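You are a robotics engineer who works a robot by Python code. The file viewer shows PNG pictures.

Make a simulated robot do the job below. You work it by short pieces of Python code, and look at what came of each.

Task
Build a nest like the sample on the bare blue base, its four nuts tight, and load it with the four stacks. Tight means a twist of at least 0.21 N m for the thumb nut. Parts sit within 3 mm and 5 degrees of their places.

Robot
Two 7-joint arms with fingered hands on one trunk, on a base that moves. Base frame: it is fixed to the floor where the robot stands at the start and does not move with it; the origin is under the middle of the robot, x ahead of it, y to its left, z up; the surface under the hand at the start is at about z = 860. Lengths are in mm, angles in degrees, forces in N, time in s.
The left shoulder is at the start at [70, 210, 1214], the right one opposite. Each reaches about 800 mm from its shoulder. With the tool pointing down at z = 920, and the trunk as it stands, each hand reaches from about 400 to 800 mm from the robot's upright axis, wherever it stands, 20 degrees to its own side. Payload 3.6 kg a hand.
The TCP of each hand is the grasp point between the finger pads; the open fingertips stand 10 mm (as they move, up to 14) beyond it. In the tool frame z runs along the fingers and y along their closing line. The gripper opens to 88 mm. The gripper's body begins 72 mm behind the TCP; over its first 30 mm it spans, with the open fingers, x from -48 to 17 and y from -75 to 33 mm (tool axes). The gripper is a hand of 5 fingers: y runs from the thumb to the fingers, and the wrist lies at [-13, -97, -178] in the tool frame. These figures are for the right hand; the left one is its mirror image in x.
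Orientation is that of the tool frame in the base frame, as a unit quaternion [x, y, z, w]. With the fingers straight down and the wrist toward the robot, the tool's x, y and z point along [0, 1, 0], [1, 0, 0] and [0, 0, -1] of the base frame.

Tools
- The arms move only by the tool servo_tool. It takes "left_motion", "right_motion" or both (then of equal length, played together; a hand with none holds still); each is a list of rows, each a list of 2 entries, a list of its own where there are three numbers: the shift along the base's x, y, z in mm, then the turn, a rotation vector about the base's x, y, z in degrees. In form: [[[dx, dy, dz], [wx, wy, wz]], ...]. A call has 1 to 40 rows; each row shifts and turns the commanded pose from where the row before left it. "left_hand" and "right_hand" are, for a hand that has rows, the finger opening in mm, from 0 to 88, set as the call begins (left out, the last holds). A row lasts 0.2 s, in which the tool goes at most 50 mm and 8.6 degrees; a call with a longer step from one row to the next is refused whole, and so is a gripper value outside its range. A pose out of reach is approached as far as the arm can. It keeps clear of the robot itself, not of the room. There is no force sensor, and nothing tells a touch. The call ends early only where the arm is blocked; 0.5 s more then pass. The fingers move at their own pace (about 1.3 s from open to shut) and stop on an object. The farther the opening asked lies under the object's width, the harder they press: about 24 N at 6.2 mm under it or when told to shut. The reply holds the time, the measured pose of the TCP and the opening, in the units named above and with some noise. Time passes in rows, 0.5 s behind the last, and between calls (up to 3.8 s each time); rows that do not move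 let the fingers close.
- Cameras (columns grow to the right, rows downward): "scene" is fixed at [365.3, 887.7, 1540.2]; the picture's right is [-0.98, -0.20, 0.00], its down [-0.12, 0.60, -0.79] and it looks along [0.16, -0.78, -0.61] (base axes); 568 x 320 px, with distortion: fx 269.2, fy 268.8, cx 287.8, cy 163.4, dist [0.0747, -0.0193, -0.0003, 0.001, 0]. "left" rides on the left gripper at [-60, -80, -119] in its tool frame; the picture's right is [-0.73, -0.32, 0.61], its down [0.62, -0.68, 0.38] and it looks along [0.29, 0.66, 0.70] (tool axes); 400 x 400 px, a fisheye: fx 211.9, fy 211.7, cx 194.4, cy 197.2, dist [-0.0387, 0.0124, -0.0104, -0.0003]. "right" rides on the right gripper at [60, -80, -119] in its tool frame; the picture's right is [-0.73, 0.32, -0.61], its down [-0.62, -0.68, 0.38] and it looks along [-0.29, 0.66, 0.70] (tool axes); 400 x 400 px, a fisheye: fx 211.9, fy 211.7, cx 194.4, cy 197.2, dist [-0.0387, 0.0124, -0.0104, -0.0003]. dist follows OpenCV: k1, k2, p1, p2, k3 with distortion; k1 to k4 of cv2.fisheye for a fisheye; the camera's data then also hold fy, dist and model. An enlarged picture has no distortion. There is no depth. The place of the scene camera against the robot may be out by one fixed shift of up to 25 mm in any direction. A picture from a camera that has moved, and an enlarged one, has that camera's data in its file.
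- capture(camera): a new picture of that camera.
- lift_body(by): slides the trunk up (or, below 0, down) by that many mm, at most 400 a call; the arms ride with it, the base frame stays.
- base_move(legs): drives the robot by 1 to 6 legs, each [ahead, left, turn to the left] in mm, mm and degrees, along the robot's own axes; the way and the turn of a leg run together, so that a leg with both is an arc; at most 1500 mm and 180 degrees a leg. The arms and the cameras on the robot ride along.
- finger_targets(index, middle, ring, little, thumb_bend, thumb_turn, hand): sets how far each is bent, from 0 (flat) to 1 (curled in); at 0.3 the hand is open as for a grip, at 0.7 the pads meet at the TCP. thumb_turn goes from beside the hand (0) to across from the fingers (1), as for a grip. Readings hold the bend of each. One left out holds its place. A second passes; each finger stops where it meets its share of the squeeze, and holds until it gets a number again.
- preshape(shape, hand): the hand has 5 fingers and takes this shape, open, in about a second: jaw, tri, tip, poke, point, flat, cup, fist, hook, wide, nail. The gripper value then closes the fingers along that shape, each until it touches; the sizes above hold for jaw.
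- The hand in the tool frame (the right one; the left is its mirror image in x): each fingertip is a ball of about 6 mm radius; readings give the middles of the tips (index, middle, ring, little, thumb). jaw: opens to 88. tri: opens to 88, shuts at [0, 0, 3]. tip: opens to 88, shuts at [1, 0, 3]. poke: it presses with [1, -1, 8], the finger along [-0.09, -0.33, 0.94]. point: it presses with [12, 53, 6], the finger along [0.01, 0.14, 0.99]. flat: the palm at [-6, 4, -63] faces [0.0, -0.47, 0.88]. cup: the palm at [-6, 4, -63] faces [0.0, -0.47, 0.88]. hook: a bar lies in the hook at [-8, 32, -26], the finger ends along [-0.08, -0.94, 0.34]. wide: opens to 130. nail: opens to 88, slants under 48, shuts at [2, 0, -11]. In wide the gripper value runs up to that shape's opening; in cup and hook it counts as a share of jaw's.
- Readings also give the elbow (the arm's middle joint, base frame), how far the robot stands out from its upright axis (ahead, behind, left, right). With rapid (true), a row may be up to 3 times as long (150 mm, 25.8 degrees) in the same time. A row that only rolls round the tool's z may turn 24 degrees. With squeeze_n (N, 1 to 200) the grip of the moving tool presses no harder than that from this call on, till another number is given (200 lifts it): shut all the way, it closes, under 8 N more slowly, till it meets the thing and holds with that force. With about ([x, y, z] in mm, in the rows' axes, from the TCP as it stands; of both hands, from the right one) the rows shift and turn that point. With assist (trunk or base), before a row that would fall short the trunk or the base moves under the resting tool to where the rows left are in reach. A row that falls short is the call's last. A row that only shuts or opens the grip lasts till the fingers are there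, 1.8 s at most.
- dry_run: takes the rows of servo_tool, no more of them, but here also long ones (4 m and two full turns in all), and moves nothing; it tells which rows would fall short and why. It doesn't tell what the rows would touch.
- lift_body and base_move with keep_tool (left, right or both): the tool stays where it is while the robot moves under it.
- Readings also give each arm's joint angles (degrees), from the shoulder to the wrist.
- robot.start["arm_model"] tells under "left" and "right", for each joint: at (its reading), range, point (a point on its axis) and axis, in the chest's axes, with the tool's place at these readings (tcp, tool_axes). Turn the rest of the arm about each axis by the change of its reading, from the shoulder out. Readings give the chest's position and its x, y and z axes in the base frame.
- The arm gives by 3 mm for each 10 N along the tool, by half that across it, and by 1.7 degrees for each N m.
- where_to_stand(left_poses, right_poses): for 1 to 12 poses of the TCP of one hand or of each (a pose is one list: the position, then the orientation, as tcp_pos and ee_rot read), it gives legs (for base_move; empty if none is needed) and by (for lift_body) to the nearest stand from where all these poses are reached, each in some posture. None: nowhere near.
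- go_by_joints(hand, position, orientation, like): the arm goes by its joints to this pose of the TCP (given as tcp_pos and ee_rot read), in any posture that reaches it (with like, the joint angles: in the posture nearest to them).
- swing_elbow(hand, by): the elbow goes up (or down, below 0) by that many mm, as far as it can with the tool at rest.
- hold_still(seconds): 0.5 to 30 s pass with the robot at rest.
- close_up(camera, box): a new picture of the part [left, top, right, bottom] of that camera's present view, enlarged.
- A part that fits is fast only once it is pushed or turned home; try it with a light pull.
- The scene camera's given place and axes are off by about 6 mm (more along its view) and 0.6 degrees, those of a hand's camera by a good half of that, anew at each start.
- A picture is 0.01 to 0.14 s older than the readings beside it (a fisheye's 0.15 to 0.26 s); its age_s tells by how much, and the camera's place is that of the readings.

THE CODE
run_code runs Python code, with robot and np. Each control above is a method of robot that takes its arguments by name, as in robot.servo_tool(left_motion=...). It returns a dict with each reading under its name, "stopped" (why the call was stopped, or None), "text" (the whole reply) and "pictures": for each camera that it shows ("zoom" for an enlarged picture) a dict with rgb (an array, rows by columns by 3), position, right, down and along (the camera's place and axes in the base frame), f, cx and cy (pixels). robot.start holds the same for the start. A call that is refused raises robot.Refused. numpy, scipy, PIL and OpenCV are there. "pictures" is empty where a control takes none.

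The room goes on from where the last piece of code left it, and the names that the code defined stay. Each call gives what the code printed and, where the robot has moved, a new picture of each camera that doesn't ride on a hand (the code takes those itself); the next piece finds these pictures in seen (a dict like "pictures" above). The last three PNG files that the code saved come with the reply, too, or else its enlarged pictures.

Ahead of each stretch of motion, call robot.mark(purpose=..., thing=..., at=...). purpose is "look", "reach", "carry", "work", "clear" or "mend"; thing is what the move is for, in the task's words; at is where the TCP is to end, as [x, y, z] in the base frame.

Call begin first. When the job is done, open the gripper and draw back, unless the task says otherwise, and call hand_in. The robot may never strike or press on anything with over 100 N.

Request:
begin()

```text
The code runs in /workdir/runs/start0.
time: 0.0
left_tcp_pos: [498.8, 177.7, 1154.1]
left_ee_rot: [0.707, 0.707, -0.001, 0.0]
left_finger_gap: 87.6
left_shape: jaw
left_bend: [0.3, 0.3, 0.3, 0.3, 0.3, 0.97]
left_fingertips: [[-4.9, 48.6, 1.5], [8.7, 50.6, 3.4], [22.8, 50.3, 0.5], [36.0, 48.2, -16.4], [-0.6, -49.8, 0.8]]
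left_joint angles: [113.0, 54.4, -93.9, 119.8, 75.1, -80.9, 67.0]
left_elbow: [256.6, 442.9, 1291.4]
right_tcp_pos: [435.3, -322.1, 1254.1]
right_ee_rot: [0.707, 0.707, 0.0, -0.001]
right_finger_gap: 87.6
right_shape: jaw
right_bend: [0.3, 0.3, 0.3, 0.3, 0.3, 0.97]
right_fingertips: [[5.1, 48.9, 2.6], [-8.9, 49.6, 2.9], [-23.3, 50.1, 0.3], [-36.6, 48.3, -16.1], [-0.4, -49.7, 1.2]]
right_joint angles: [6.4, 121.9, 18.1, 116.1, 109.1, -64.4, 35.2]
right_elbow: [78.3, -467.7, 1385.6]
trunk travel left (down, up): [-750.0, 190.0]
robot x, y, heading: [2.7, 0.4, -0.4]
stands out: [563.0, 267.0, 506.0, 545.0]
chest position: [3.1, -1.2, 1214.2]
chest axes: [[1.0, 0.0, -0.0021], [0.0, 1.0, 0.0003], [0.0021, -0.0003, 1.0]]
at 0 s; pictures: scene
```

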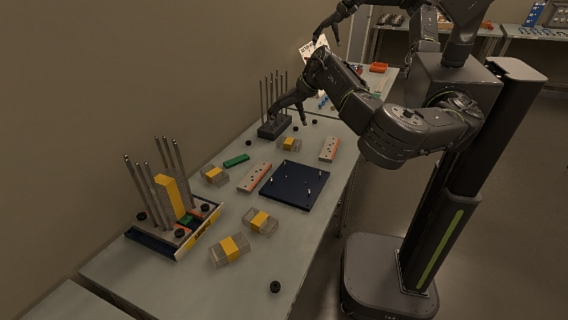

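```python
from PIL import Image
import cv2, json
print(robot.start.keys())
for k,v in robot.start.items():
    if k not in('pictures','text'): print(k, v)
def save(p,name):
    Image.fromarray(np.asarray(p['rgb']).astype(np.uint8)).save(name)
r=robot.close_up(camera='scene',box=[110,125,240,275]); z=r['pictures']['zoom']; print({k:v for k,v in z.items() if k!='rgb'}, z['rgb'].shape); save(z,'z1.png')
r=robot.close_up(camera='scene',box=[190,120,350,240]); z=r['pictures']['zoom']; save(z,'z2.png')
r=robot.close_up(camera='scene',box=[240,20,400,160]); z=r['pictures']['zoom']; save(z,'z3.png')
```

```text
dict_keys(['stopped', 'text', 'time', 'left_tcp_pos', 'left_ee_rot', 'left_finger_gap', 'left_shape', 'left_bend', 'left_fingertips', 'left_joint angles', 'left_elbow', 'right_tcp_pos', 'right_ee_rot', 'right_finger_gap', 'right_shape', 'right_bend', 'right_fingertips', 'right_joint angles', 'right_elbow', 'trunk travel left (down, up)', 'robot x, y, heading', 'stands out', 'chest position', 'chest axes', 'pictures', 'arm_model'])
stopped None
time 0.0
left_tcp_pos [498.8, 177.7, 1154.1]
left_ee_rot [0.707, 0.707, -0.001, 0.0]
left_finger_gap 87.6
left_shape jaw
left_bend [0.3, 0.3, 0.3, 0.3, 0.3, 0.97]
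left_fingertips [[-4.9, 48.6, 1.5], [8.7, 50.6, 3.4], [22.8, 50.3, 0.5], [36.0, 48.2, -16.4], [-0.6, -49.8, 0.8]]
left_joint angles [113.0, 54.4, -93.9, 119.8, 75.1, -80.9, 67.0]
left_elbow [256.6, 442.9, 1291.4]
right_tcp_pos [435.3, -322.1, 1254.1]
right_ee_rot [0.707, 0.707, 0.0, -0.001]
right_finger_gap 87.6
right_shape jaw
right_bend [0.3, 0.3, 0.3, 0.3, 0.3, 0.97]
right_fingertips [[5.1, 48.9, 2.6], [-8.9, 49.6, 2.9], [-23.3, 50.1, 0.3], [-36.6, 48.3, -16.1], [-0.4, -49.7, 1.2]]
right_joint angles [6.4, 121.9, 18.1, 116.1, 109.1, -64.4, 35.2]
right_elbow [78.3, -467.7, 1385.6]
trunk travel left (down, up) [-750.0, 190.0]
robot x, y, heading [2.7, 0.4, -0.4]
stands out [563.0, 267.0, 506.0, 545.0]
chest position [3.1, -1.2, 1214.2]
chest axes [[1.0, 0.0, -0.0021], [0.0, 1.0, 0.0003], [0.0021, -0.0003, 1.0]]
arm_model {'left': {'at': [113.0, 54.37, -93.93, 119.8, 75.1, -80.89, 66.98], 'range': [[-66.0, 170.0], [-23.0, 147.0], [-147.0, 147.0], [2.0, 144.0], [-164.0, 164.0], [-81.0, 81.0], [-172.0, 172.0]], 'point': [[67.5, 142.8, 0.2], [67.5, 210.7, 0.2], [116.8, 285.5, 21.2], [254.3, 443.2, 77.7], [316.7, 370.7, 97.3], [396.8, 190.8, 118.7], [430.1, 190.8, 74.9]], 'axis': [[0.0, -1.0, 0.0003], [-0.3927, 0.0003, 0.9197], [-0.5357, -0.8129, -0.2285], [0.3405, 0.0396, -0.9394], [-0.4044, 0.9082, -0.1082], [-0.7328, -0.3925, -0.5558], [-0.6044, 0.0002, 0.7967]], 'slides': [False, False, False, False, False, False, False], 'tcp': [494.3, 178.1, -58.8], 'tool_axes': [[-0.0012, 1.0, -0.0011], [1.0, 0.0012, 0.0032], [0.0032, -0.0011, -1.0]]}, 'right': {'at': [6.44, 121.87, 18.05, 116.13, 109.12, -64.44, 35.22], 'range': [[-66.0, 170.0], [-23.0, 147.0], [-147.0, 147.0], [2.0, 144.0], [-164.0, 164.0], [-81.0, 81.0], [-172.0, 172.0]], 'point': [[67.5, -141.9, 0.3], [67.5, -209.9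, 0.4], [62.0, -288.0, 48.6], [75.6, -465.6, 172.1], [164.7, -437.1, 200.0], [332.6, -334.0, 220.0], [365.8, -333.9, 176.1]], 'axis': [[0.0, -1.0, 0.0003], [-0.9934, 0.0, -0.1143], [-0.0603, -0.8491, 0.5248], [-0.4001, 0.5022, 0.7666], [0.8476, 0.521, 0.1011], [0.4605, -0.8166, 0.348], [0.6037, 0.0007, -0.7972]], 'slides': [False, False, False, False, False, False, False], 'tcp': [429.9, -321.2, 42.4], 'tool_axes': [[-0.0008, 1.0, 0.0002], [1.0, 0.0008, 0.0024], [0.0024, 0.0002, -1.0]]}}
{'position': array([ 365.3,  887.7, 1540.2]), 'right': array([-0.9805, -0.1967,  0.    ]), 'down': array([-0.1204,  0.6001, -0.7908]), 'along': array([ 0.1555, -0.7754, -0.612 ]), 'f': 578.0, 'cx': 520.5, 'cy': 82.2, 'age_s': 0.039} (319, 568, 3)
at 0 s; pictures: z1.png, z2.png, z3.png
```

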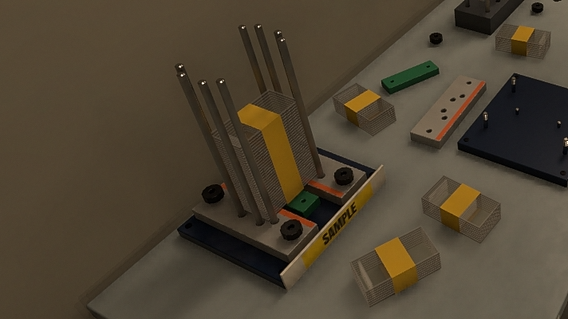

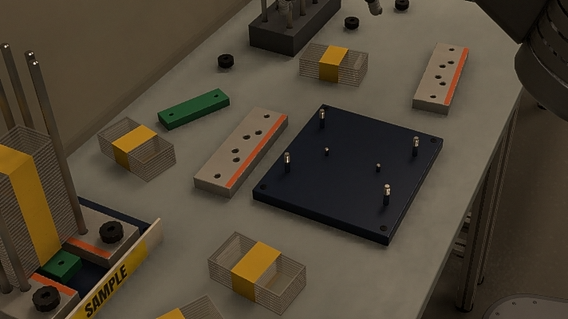

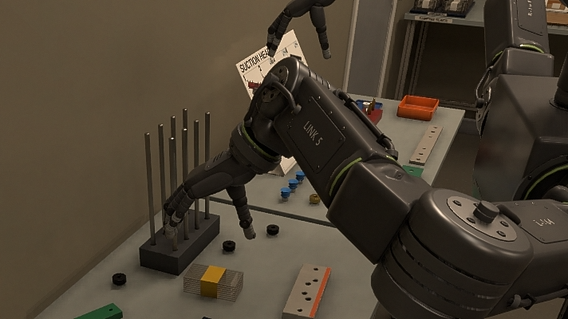

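```python
def save(p,name,s=1):
    im=Image.fromarray(np.asarray(p['rgb']).astype(np.uint8))
    if s!=1: im=im.resize((int(im.width*s),int(im.height*s)),Image.BICUBIC)
    im.save(name)
L0=robot.capture(camera='left')['pictures']['left']; R0=robot.capture(camera='right')['pictures']['right']
print({k:v for k,v in L0.items() if k!='rgb'})
print({k:v for k,v in R0.items() if k!='rgb'})
S0=robot.start['pictures']['scene'];print({k:v for k,v in S0.items() if k!='rgb'})
save(L0,'l.png',2.5); save(R0,'r.png',2.5)
r=robot.close_up(camera='scene',box=[120,180,230,270]); z=r['pictures']['zoom']; save(z,'z1.png',2)
```

```text
{'position': array([ 418.4,  116.3, 1272.7]), 'right': array([-0.3218, -0.7278, -0.6056]), 'down': array([-0.6824,  0.6217, -0.3845]), 'along': array([ 0.6563,  0.2895, -0.6967]), 'f': 211.9, 'cx': 194.4, 'cy': 197.2, 'fy': 211.7, 'dist': array([-0.0387,  0.0124, -0.0104, -0.0003]), 'model': 'fisheye', 'age_s': 0.176}
{'position': array([ 355.3, -261.5, 1374.7]), 'right': array([ 0.3245, -0.7272,  0.6049]), 'down': array([-0.6822, -0.6229, -0.3828]), 'along': array([ 0.6552, -0.2884, -0.6983]), 'f': 211.9, 'cx': 194.4, 'cy': 197.2, 'fy': 211.7, 'dist': array([-0.0387,  0.0124, -0.0104, -0.0003]), 'model': 'fisheye', 'age_s': 0.195}
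{'position': array([ 365.3,  887.7, 1540.2]), 'right': array([-0.9805, -0.1967,  0.    ]), 'down': array([-0.1204,  0.6001, -0.7908]), 'along': array([ 0.1555, -0.7754, -0.612 ]), 'f': 269.2, 'cx': 287.8, 'cy': 163.4, 'fy': 268.8, 'dist': array([ 0.0747, -0.0193, -0.0003,  0.001 ,  0.    ]), 'model': 'radial', 'age_s': 0.039}
at 0 s; pictures: l.png, r.png, z1.png
```

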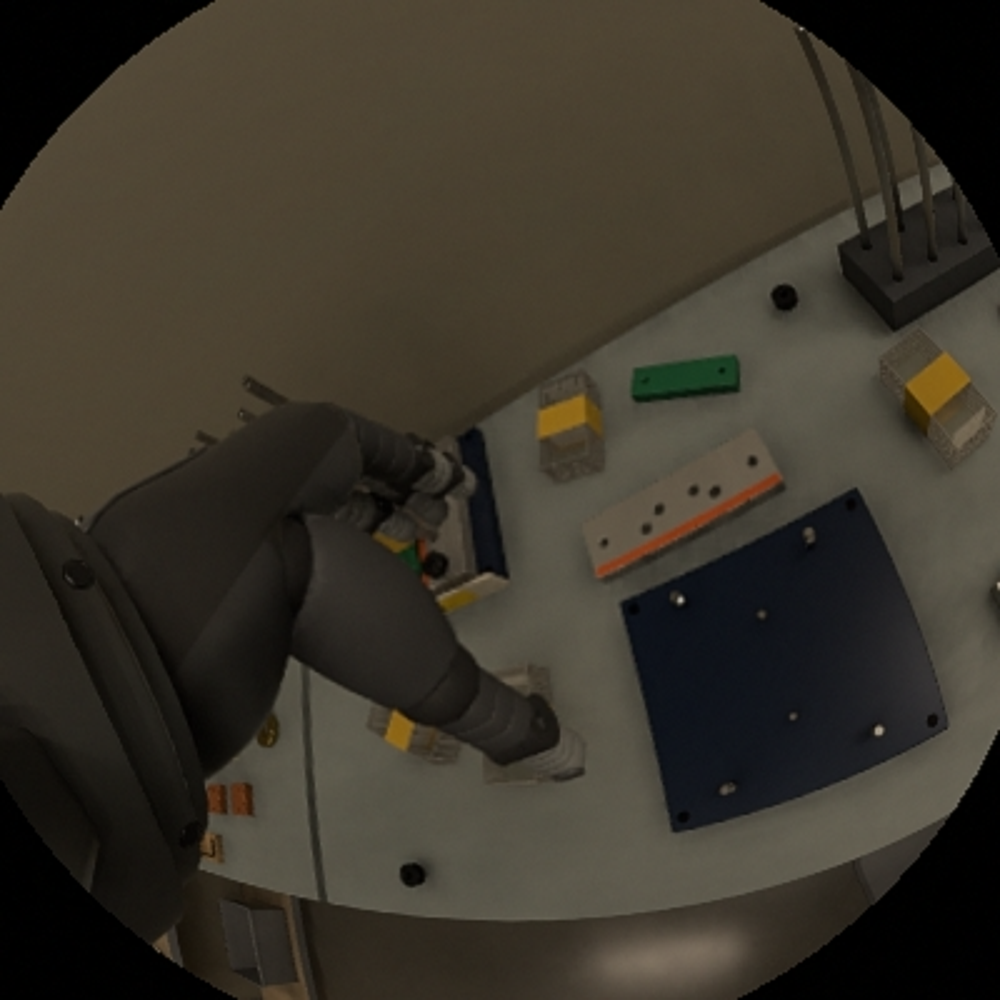

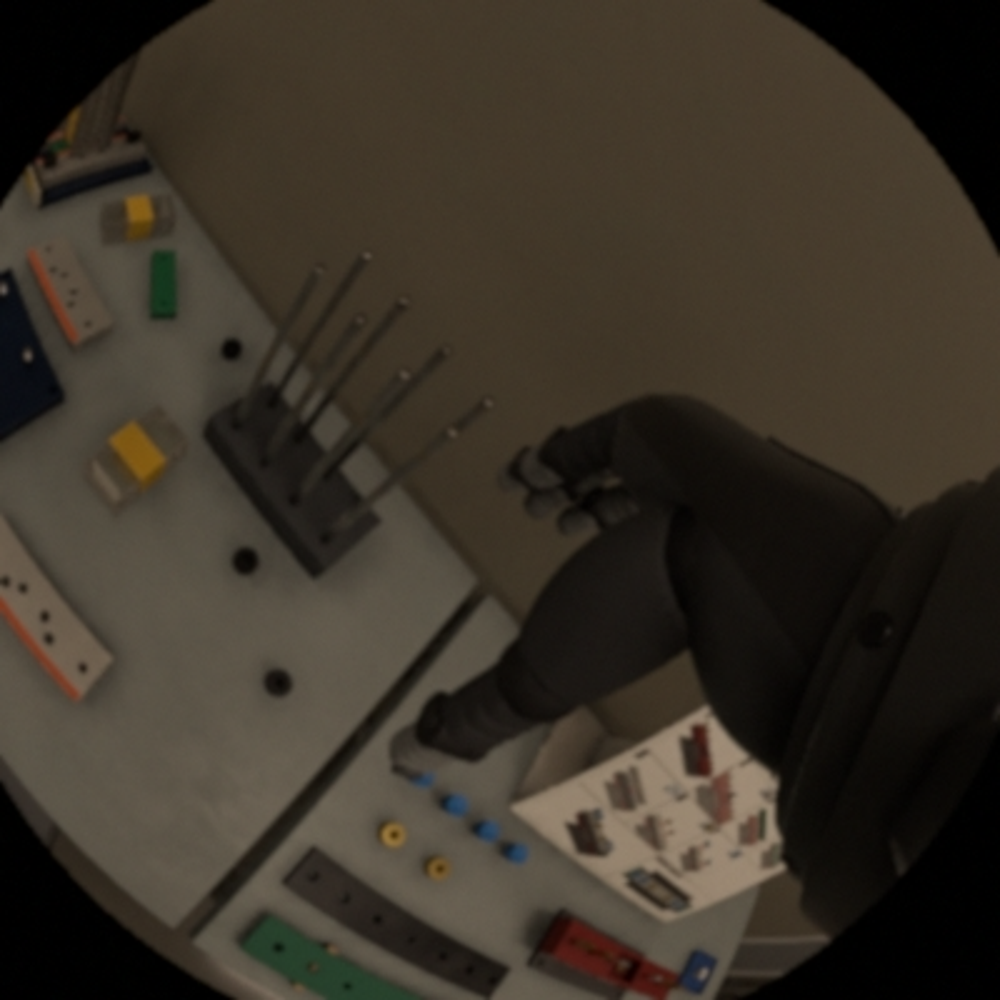

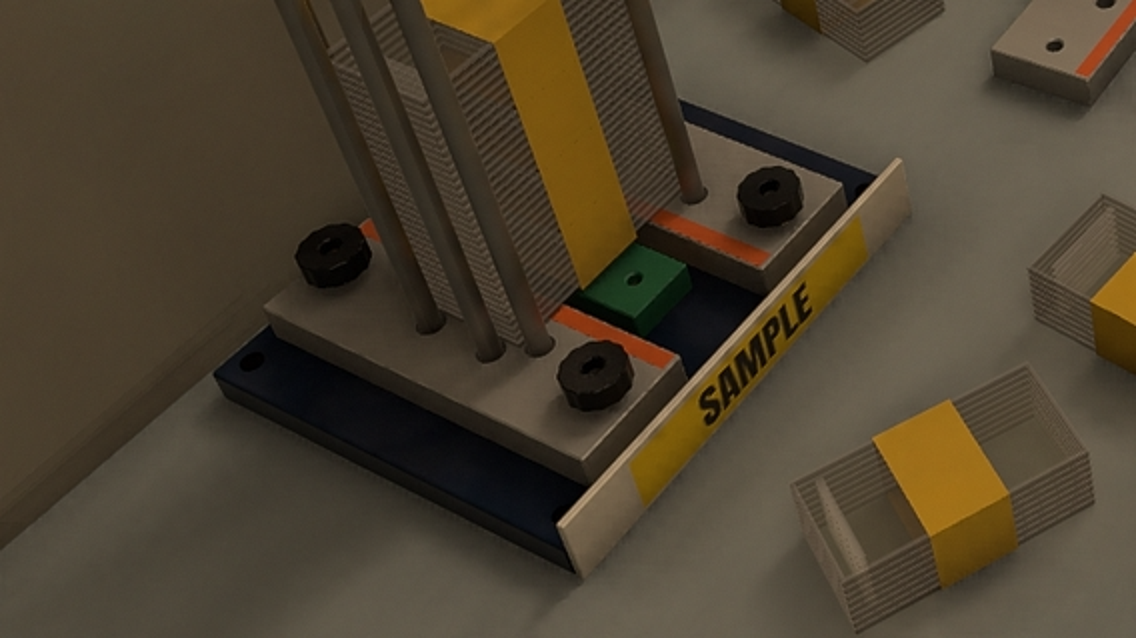

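```python
from scipy.spatial.transform import Rotation as Rot
from scipy.optimize import least_squares
from PIL import ImageDraw
np.set_printoptions(precision=1,suppress=True,linewidth=150)
def camR(p): return np.array([p['right'],p['down'],p['along']],float)  # rows
def ray(p,u,v):
    f=p['f'];fy=p.get('fy',f); m=p.get('model')
    if m=='fisheye':
        K=np.array([[f,0,p['cx']],[0,fy,p['cy']],[0,0,1.]])
        x,y=(u-p['cx'])/f,(v-p['cy'])/fy; rd=np.hypot(x,y); th=rd; k=p['dist']
        for _ in range(30): th=rd/(1+k[0]*th**2+k[1]*th**4+k[2]*th**6+k[3]*th**8)
        d=np.array([x/rd*np.sin(th),y/rd*np.sin(th),np.cos(th)])
    elif m=='radial':
        K=np.array([[f,0,p['cx']],[0,fy,p['cy']],[0,0,1.]])
        q=cv2.undistortPoints(np.array([[[u,v]]],float),K,np.array(p['dist'],float))[0,0]; d=np.array([q[0],q[1],1])
    else: d=np.array([(u-p['cx'])/f,(v-p['cy'])/fy,1])
    d=camR(p).T@d; return np.array(p['position'],float), d/np.linalg.norm(d)
def proj(p,X):
    X=np.atleast_2d(np.array(X,float)); c=(X-p['position'])@camR(p).T
    f=p['f'];fy=p.get('fy',f); m=p.get('model')
    if m=='fisheye':
        r=np.hypot(c[:,0],c[:,1]); th=np.arctan2(r,c[:,2]);k=p['dist']; rd=th*(1+k[0]*th**2+k[1]*th**4+k[2]*th**6+k[3]*th**8)
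        x=c[:,0]/r*rd;y=c[:,1]/r*rd
    else:
        x=c[:,0]/c[:,2];y=c[:,1]/c[:,2]
        if m=='radial':
            k1,k2,p1,p2,k3=p['dist']; r2=x*x+y*y; s=1+k1*r2+k2*r2**2+k3*r2**3
            x,y=x*s+2*p1*x*y+p2*(r2+2*x*x), y*s+p1*(r2+2*y*y)+2*p2*x*y
    return np.stack([f*x+p['cx'],fy*y+p['cy']],1)
def onz(p,u,v,z):
    o,d=ray(p,u,v); return o+d*(z-o[2])/d[2]
def tri(*obs):
    A=np.zeros((3,3));b=np.zeros(3);rs=[]
    for p,u,v in obs:
        o,d=ray(p,u,v);M=np.eye(3)-np.outer(d,d);A+=M;b+=M@o;rs.append((o,M))
    X=np.linalg.solve(A,b); return X,np.array([np.linalg.norm(M@(X-o)) for o,M in rs])
def zoom(cam,box):
    return robot.close_up(camera=cam,box=[int(round(b)) for b in box])['pictures']['zoom']
def bright(a,g=1.6):
    return (255*np.clip(np.asarray(a)/255.,0,1)**(1/g)).astype(np.uint8)
def show(p,name,s=2,g=1.5,pts=None,grid=0):
    im=Image.fromarray(bright(p['rgb'],g)); im=im.resize((int(im.width*s),int(im.height*s)),Image.BICUBIC)
    d=ImageDraw.Draw(im)
    if pts is not None:
        for u,v in proj(p,pts):
            x,y=(u+.5)*s-.5,(v+.5)*s-.5; d.line([x-4,y,x+4,y],fill=(255,0,0));d.line([x,y-4,x,y+4],fill=(255,0,0))
    im.save(name)
ZA=zoom('scene',[115,130,225,200]); show(ZA,'a.png')
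ZB=zoom('scene',[232,150,338,215]); show(ZB,'b.png')
ZC=zoom('left',[225,160,385,340]); show(ZC,'c.png',2.5)
for z in (ZA,ZB,ZC): print({k:v for k,v in z.items() if k!='rgb'}, z['rgb'].shape)
```

```text
{'position': array([ 365.3,  887.7, 1540.2]), 'right': array([-1. , -0.2,  0. ]), 'down': array([-0.1,  0.6, -0.8]), 'along': array([ 0.2, -0.8, -0.6]), 'f': 1230.0, 'cx': 812.0, 'cy': 152.1, 'age_s': 0.039} (319, 568, 3)
{'position': array([ 365.3,  887.7, 1540.2]), 'right': array([-1. , -0.2,  0. ]), 'down': array([-0.1,  0.6, -0.8]), 'along': array([ 0.2, -0.8, -0.6]), 'f': 1322.3, 'cx': 297.6, 'cy': 65.9, 'age_s': 0.039} (319, 568, 3)
{'position': array([ 418.4,  116.3, 1272.7]), 'right': array([-0.3, -0.7, -0.6]), 'down': array([-0.7,  0.6, -0.4]), 'along': array([ 0.7,  0.3, -0.7]), 'f': 165.9, 'cx': 44.1, 'cy': 44.1, 'age_s': 0.176} (400, 400, 3)
at 0 s; pictures: a.png, b.png, c.png
```

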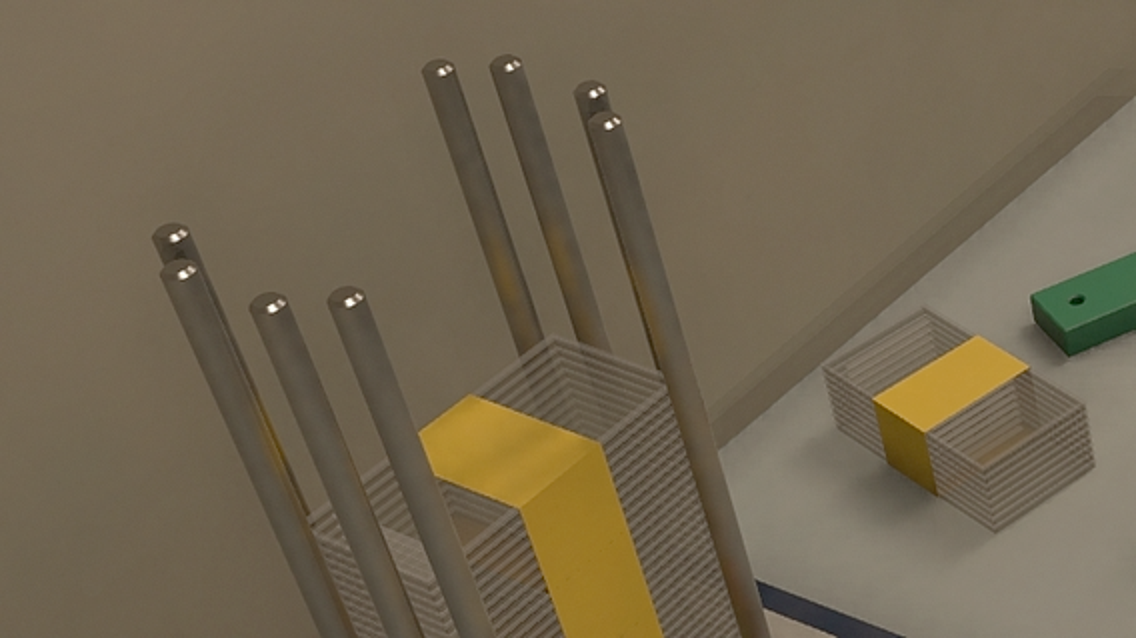

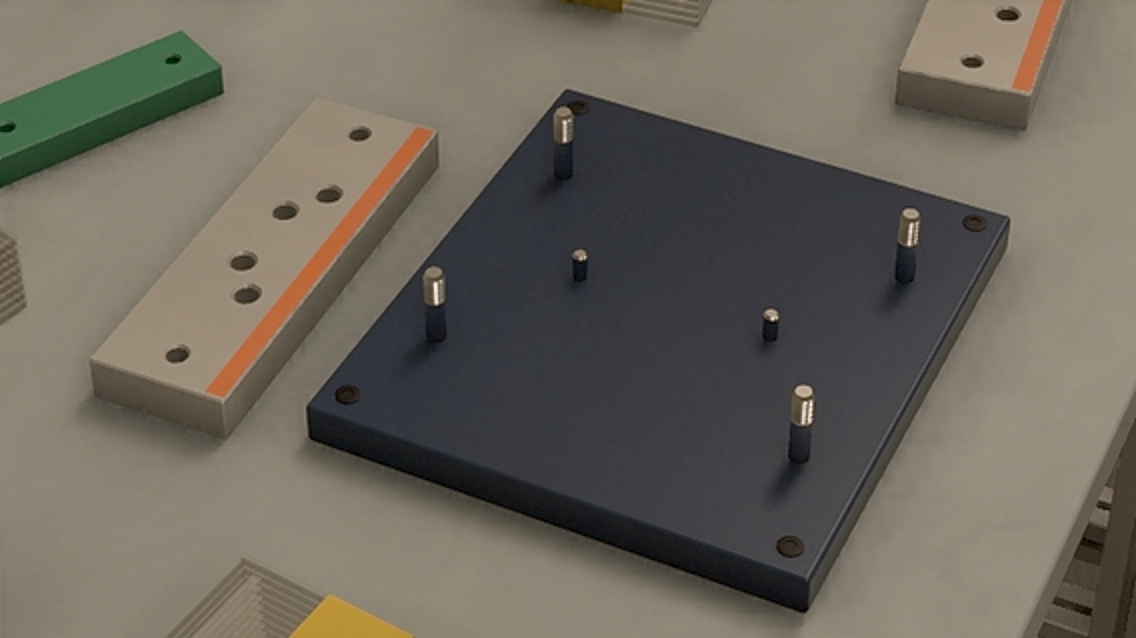

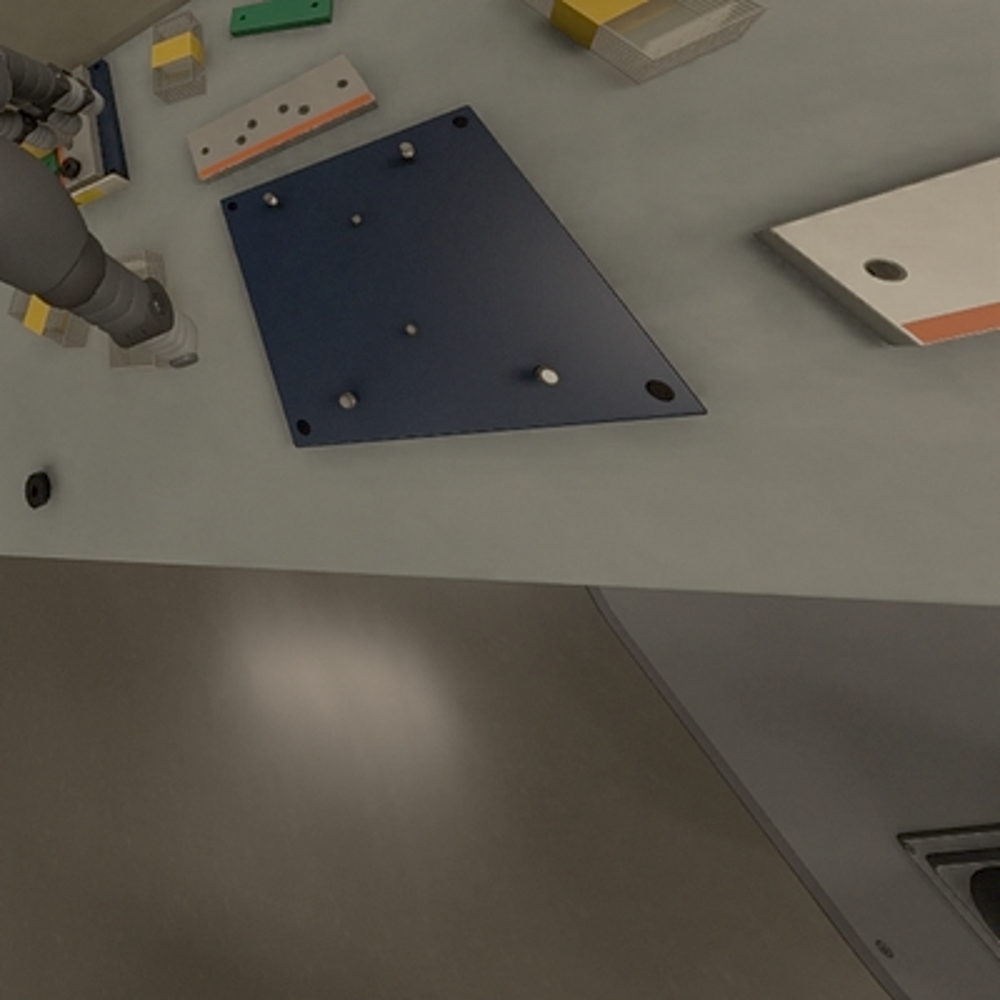

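```python
def show2(ps,name,s=2,g=1.5,cols=2):
    ims=[Image.fromarray(bright(p['rgb'],g)).resize((int(p['rgb'].shape[1]*s),int(p['rgb'].shape[0]*s)),Image.BICUBIC) for p in ps]
    w=max(i.width for i in ims);h=max(i.height for i in ims);rows=(len(ims)+cols-1)//cols
    M=Image.new('RGB',(w*cols,h*rows))
    for k,i in enumerate(ims): M.paste(i,((k%cols)*w,(k//cols)*h))
    M.save(name)
Z1=zoom('scene',[195,215,290,268]);Z2=zoom('scene',[235,195,330,248]);Z3=zoom('scene',[250,112,345,165]);Z4=zoom('scene',[180,145,275,198])
show(Z1,'a.png',2.5);show(Z3,'b.png',2.5);show(Z4,'c.png',2.5)
for z in (Z1,Z3,Z4): print(z['f'])
```

```text
1625.7
1613.4
1619.0
at 0 s; pictures: a.png, b.png, c.png
```

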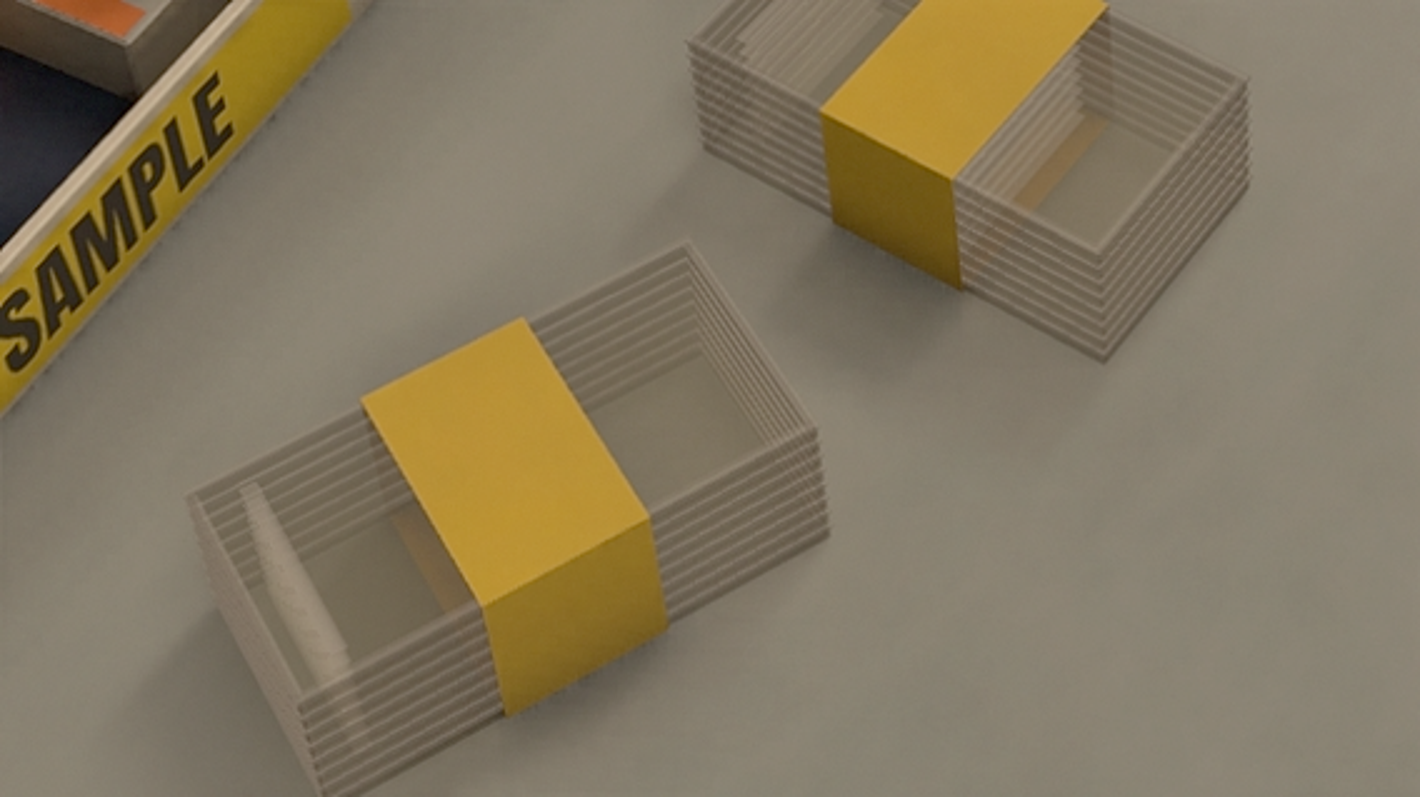

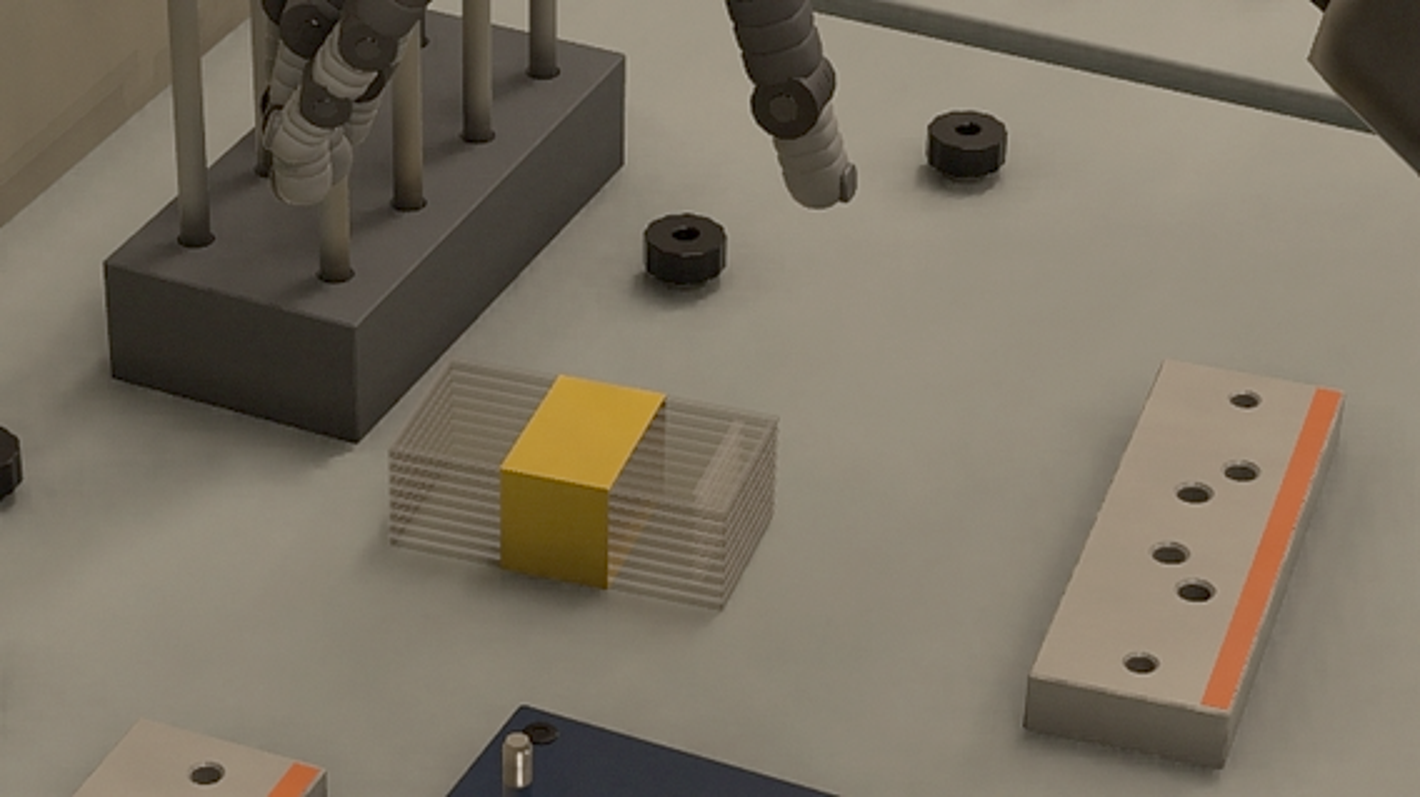

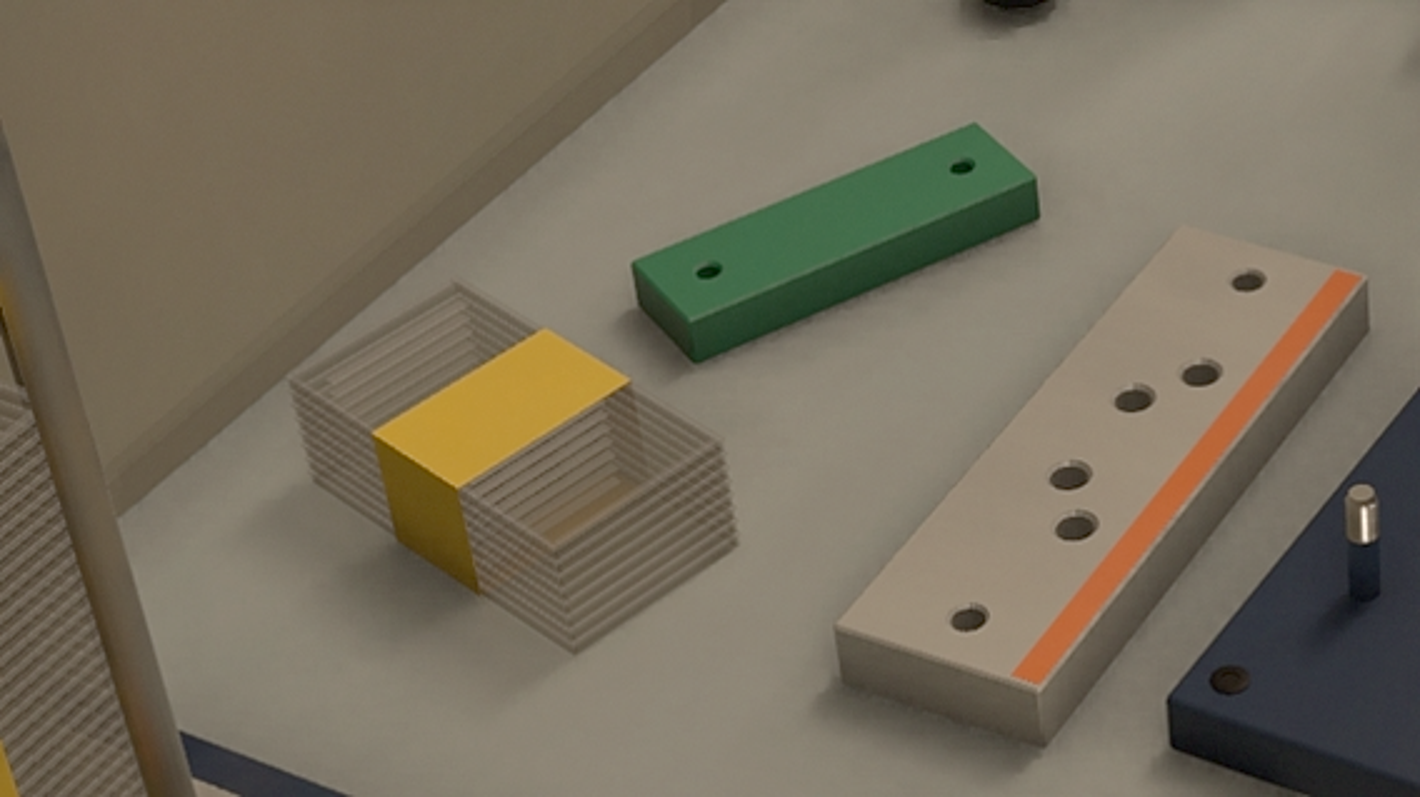

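```python
import time
def tiles(cam,box,k=6):
    W,H=(568,320) if cam=='scene' else (400,400)
    w,h=int(np.ceil(W/k)),int(np.ceil(H/k))
    l,t,r,b=box; l=max(0,l);t=max(0,t);r=min(W,r);b=min(H,b)
    nx=max(1,int(np.ceil((r-l-w)/(w*0.88)))+1); ny=max(1,int(np.ceil((b-t-h)/(h*0.88)))+1)
    xs=np.linspace(l,r-w,nx) if nx>1 else [np.clip((l+r-w)/2,0,W-w)]
    ys=np.linspace(t,b-h,ny) if ny>1 else [np.clip((t+b-h)/2,0,H-h)]
    out=[]
    for x in xs:
        for y in ys:
            try: out.append(zoom(cam,[int(x),int(y),int(x)+w,int(y)+h]))
            except robot.Refused as e: print('ref',x,y,e)
    return out
def sample(ts,P):
    # P: HxWx3 world points
    H,W=P.shape[:2]; out=np.zeros((H,W,3),np.float32); best=np.zeros((H,W),np.float32)
    for t in ts:
        c=(P-t['position'])@camR(t).T
        if t.get('model'):
            uv=proj(t,P.reshape(-1,3)).reshape(H,W,2);u=uv[...,0];v=uv[...,1]; ok0=np.ones((H,W),bool)
        else:
            u=t['f']*c[...,0]/c[...,2]+t['cx'];v=t['f']*c[...,1]/c[...,2]+t['cy']; ok0=c[...,2]>0
        h,w=t['rgb'].shape[:2]
        m=np.minimum(np.minimum(u,w-1-u),np.minimum(v,h-1-v))
        sc=np.where(ok0&(m>0),t['f']*np.minimum(m,25)/25,0).astype(np.float32)
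        sel=sc>best
        if sel.any():
            im=cv2.remap(np.asarray(t['rgb']).astype(np.float32),u.astype(np.float32),v.astype(np.float32),cv2.INTER_CUBIC)
            out[sel]=im[sel];best[sel]=sc[sel]
    return np.clip(out,0,255)
def ortho(ts,z,xr,yr,res):
    # picture: up = +x, left = +y
    xs=np.arange(xr[1],xr[0],-res);ys=np.arange(yr[1],yr[0],-res)
    P=np.stack([np.repeat(xs[:,None],len(ys),1),np.repeat(ys[None],len(xs),0),np.full((len(xs),len(ys)),float(z))],-1)
    return sample(ts,P)
def oshow(ts,z,xr,yr,res,name,step=50,g=1.6,pts=None):
    a=ortho(ts,z,xr,yr,res); im=Image.fromarray(bright(a,g)); d=ImageDraw.Draw(im,'RGBA')
    if step:
        for x in np.arange(np.ceil(xr[0]/step)*step,xr[1],step):
            r=(xr[1]-x)/res; d.line([0,r,im.width,r],fill=(0,255,255,60)); d.text((2,r),'%g'%x,fill=(0,255,255))
        for y in np.arange(np.ceil(yr[0]/step)*step,yr[1],step):
            c=(yr[1]-y)/res; d.line([c,0,c,im.height],fill=(0,255,255,60)); d.text((c+2,2),'%g'%y,fill=(0,255,255))
    if pts is not None:
        for p in pts:
            x,y=(yr[1]-p[1])/res,(xr[1]-p[0])/res; d.line([x-5,y,x+5,y],fill=(255,0,0));d.line([x,y-5,x,y+5],fill=(255,0,0))
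    if name: im.save(name)
    return im
t0=time.time()
TS=tiles('scene',[110,60,360,305]); print(len(TS),time.time()-t0)
TL=tiles('left',[130,70,400,370]); print(len(TL),time.time()-t0,[int(t['f']) for t in TL])
oshow(TS,860,(280,850),(-450,620),0.7,'a.png');oshow(TL,860,(280,850),(-450,620),0.7,'b.png')
```

```text
18 7.235757350921631
25 18.190436601638794 [918, 1164, 1189, 988, 644, 942, 1180, 1207, 1010, 669, 817, 1029, 1055, 891, 541, 577, 748, 779, 623, 242, 223, 419, 446, 213, 273]
at 0 s; pictures: a.png, b.png
```

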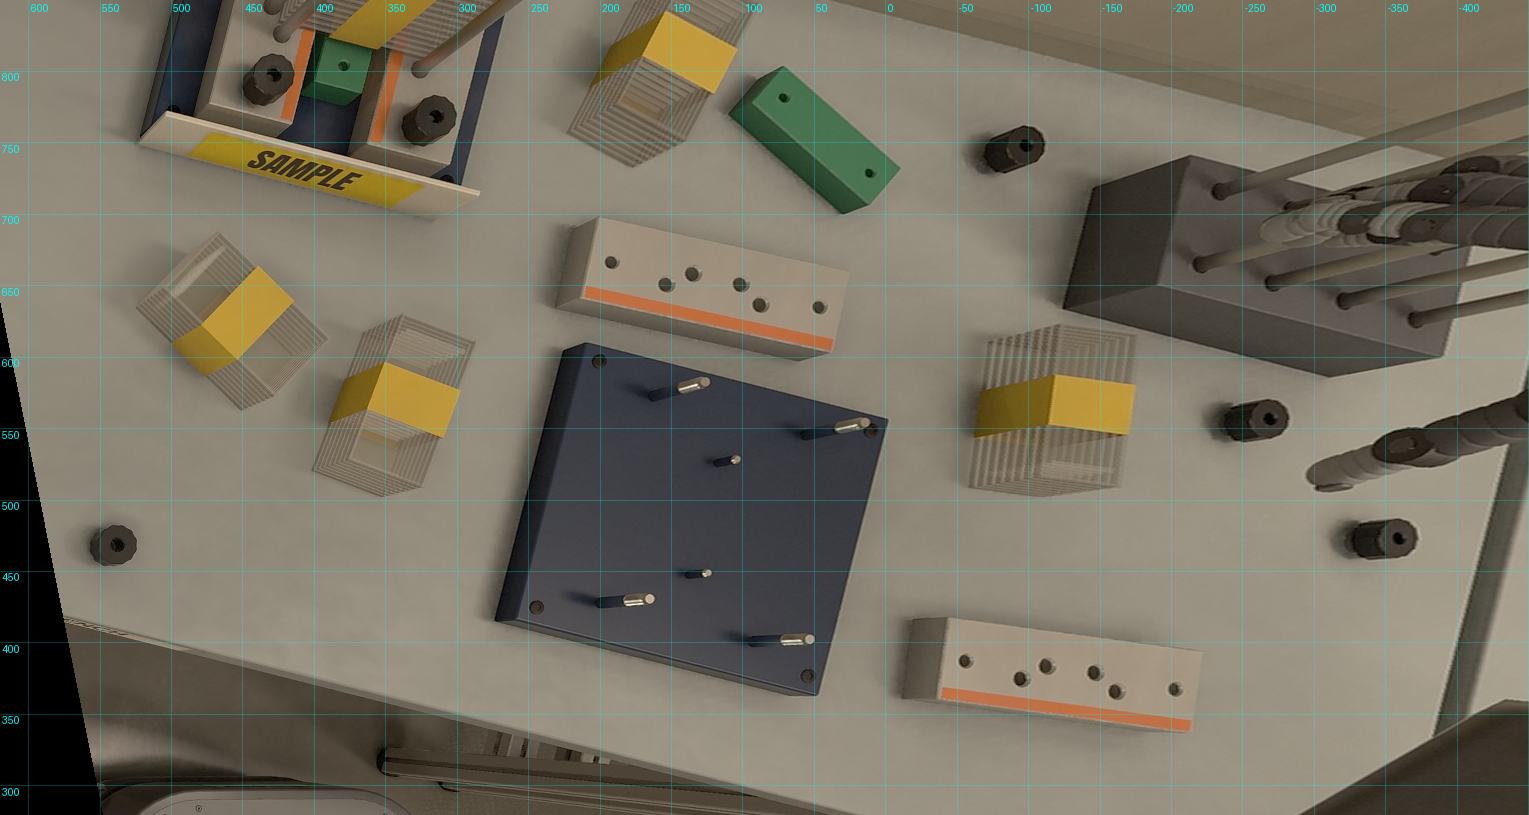

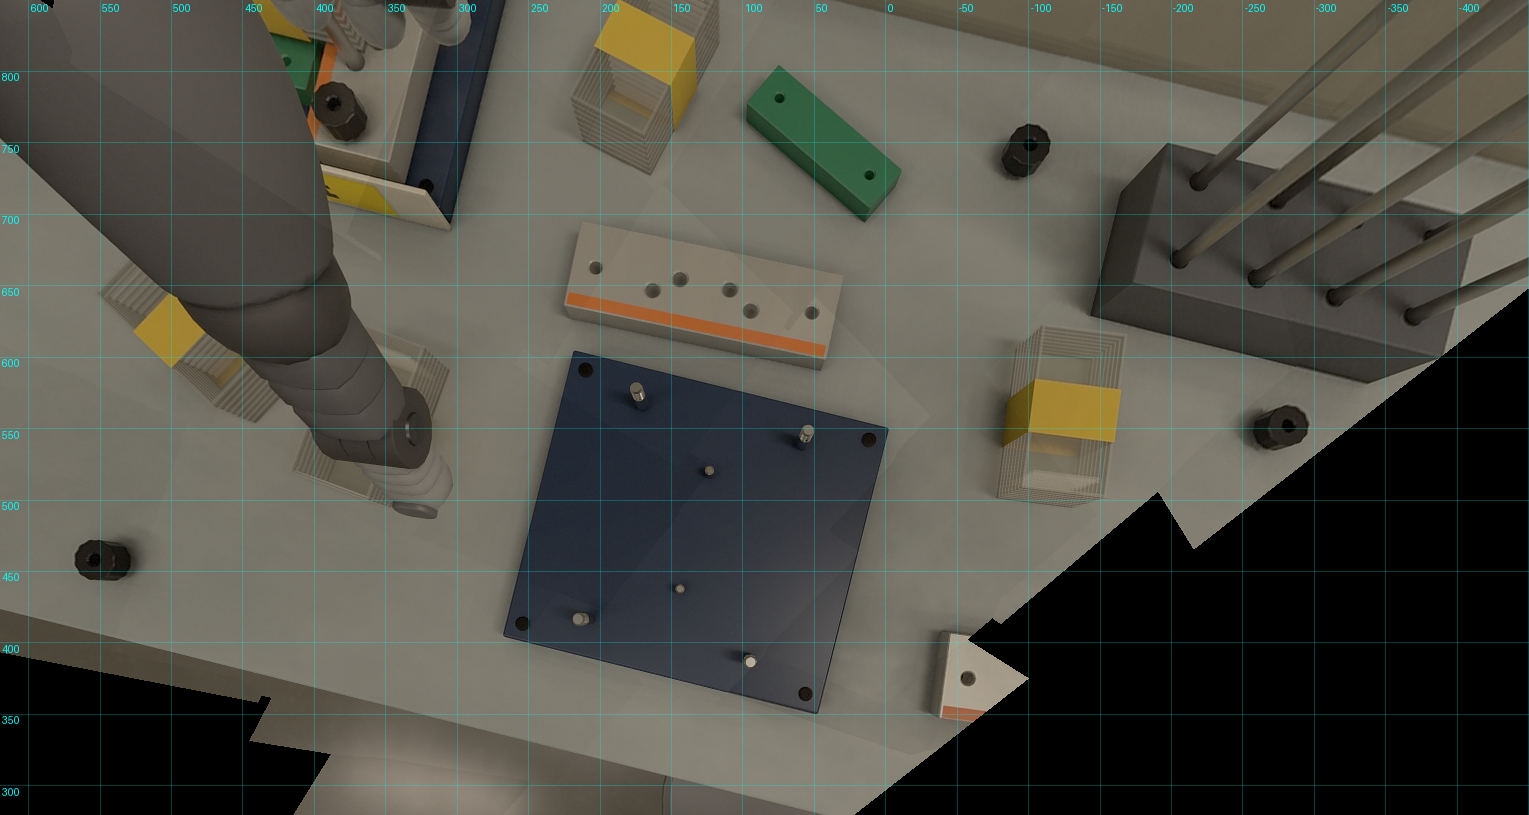

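```python
TR=tiles('right',[0,20,210,300]); print(len(TR))
oshow(TR,860,(280,1000),(-450,620),0.7,'a.png')
oshow(TS,876,(690,1000),(220,560),0.3,'b.png')
oshow(TL,876,(690,1000),(220,560),0.3,'c.png')
```

```text
20
at 0 s; pictures: a.png, b.png, c.png
```

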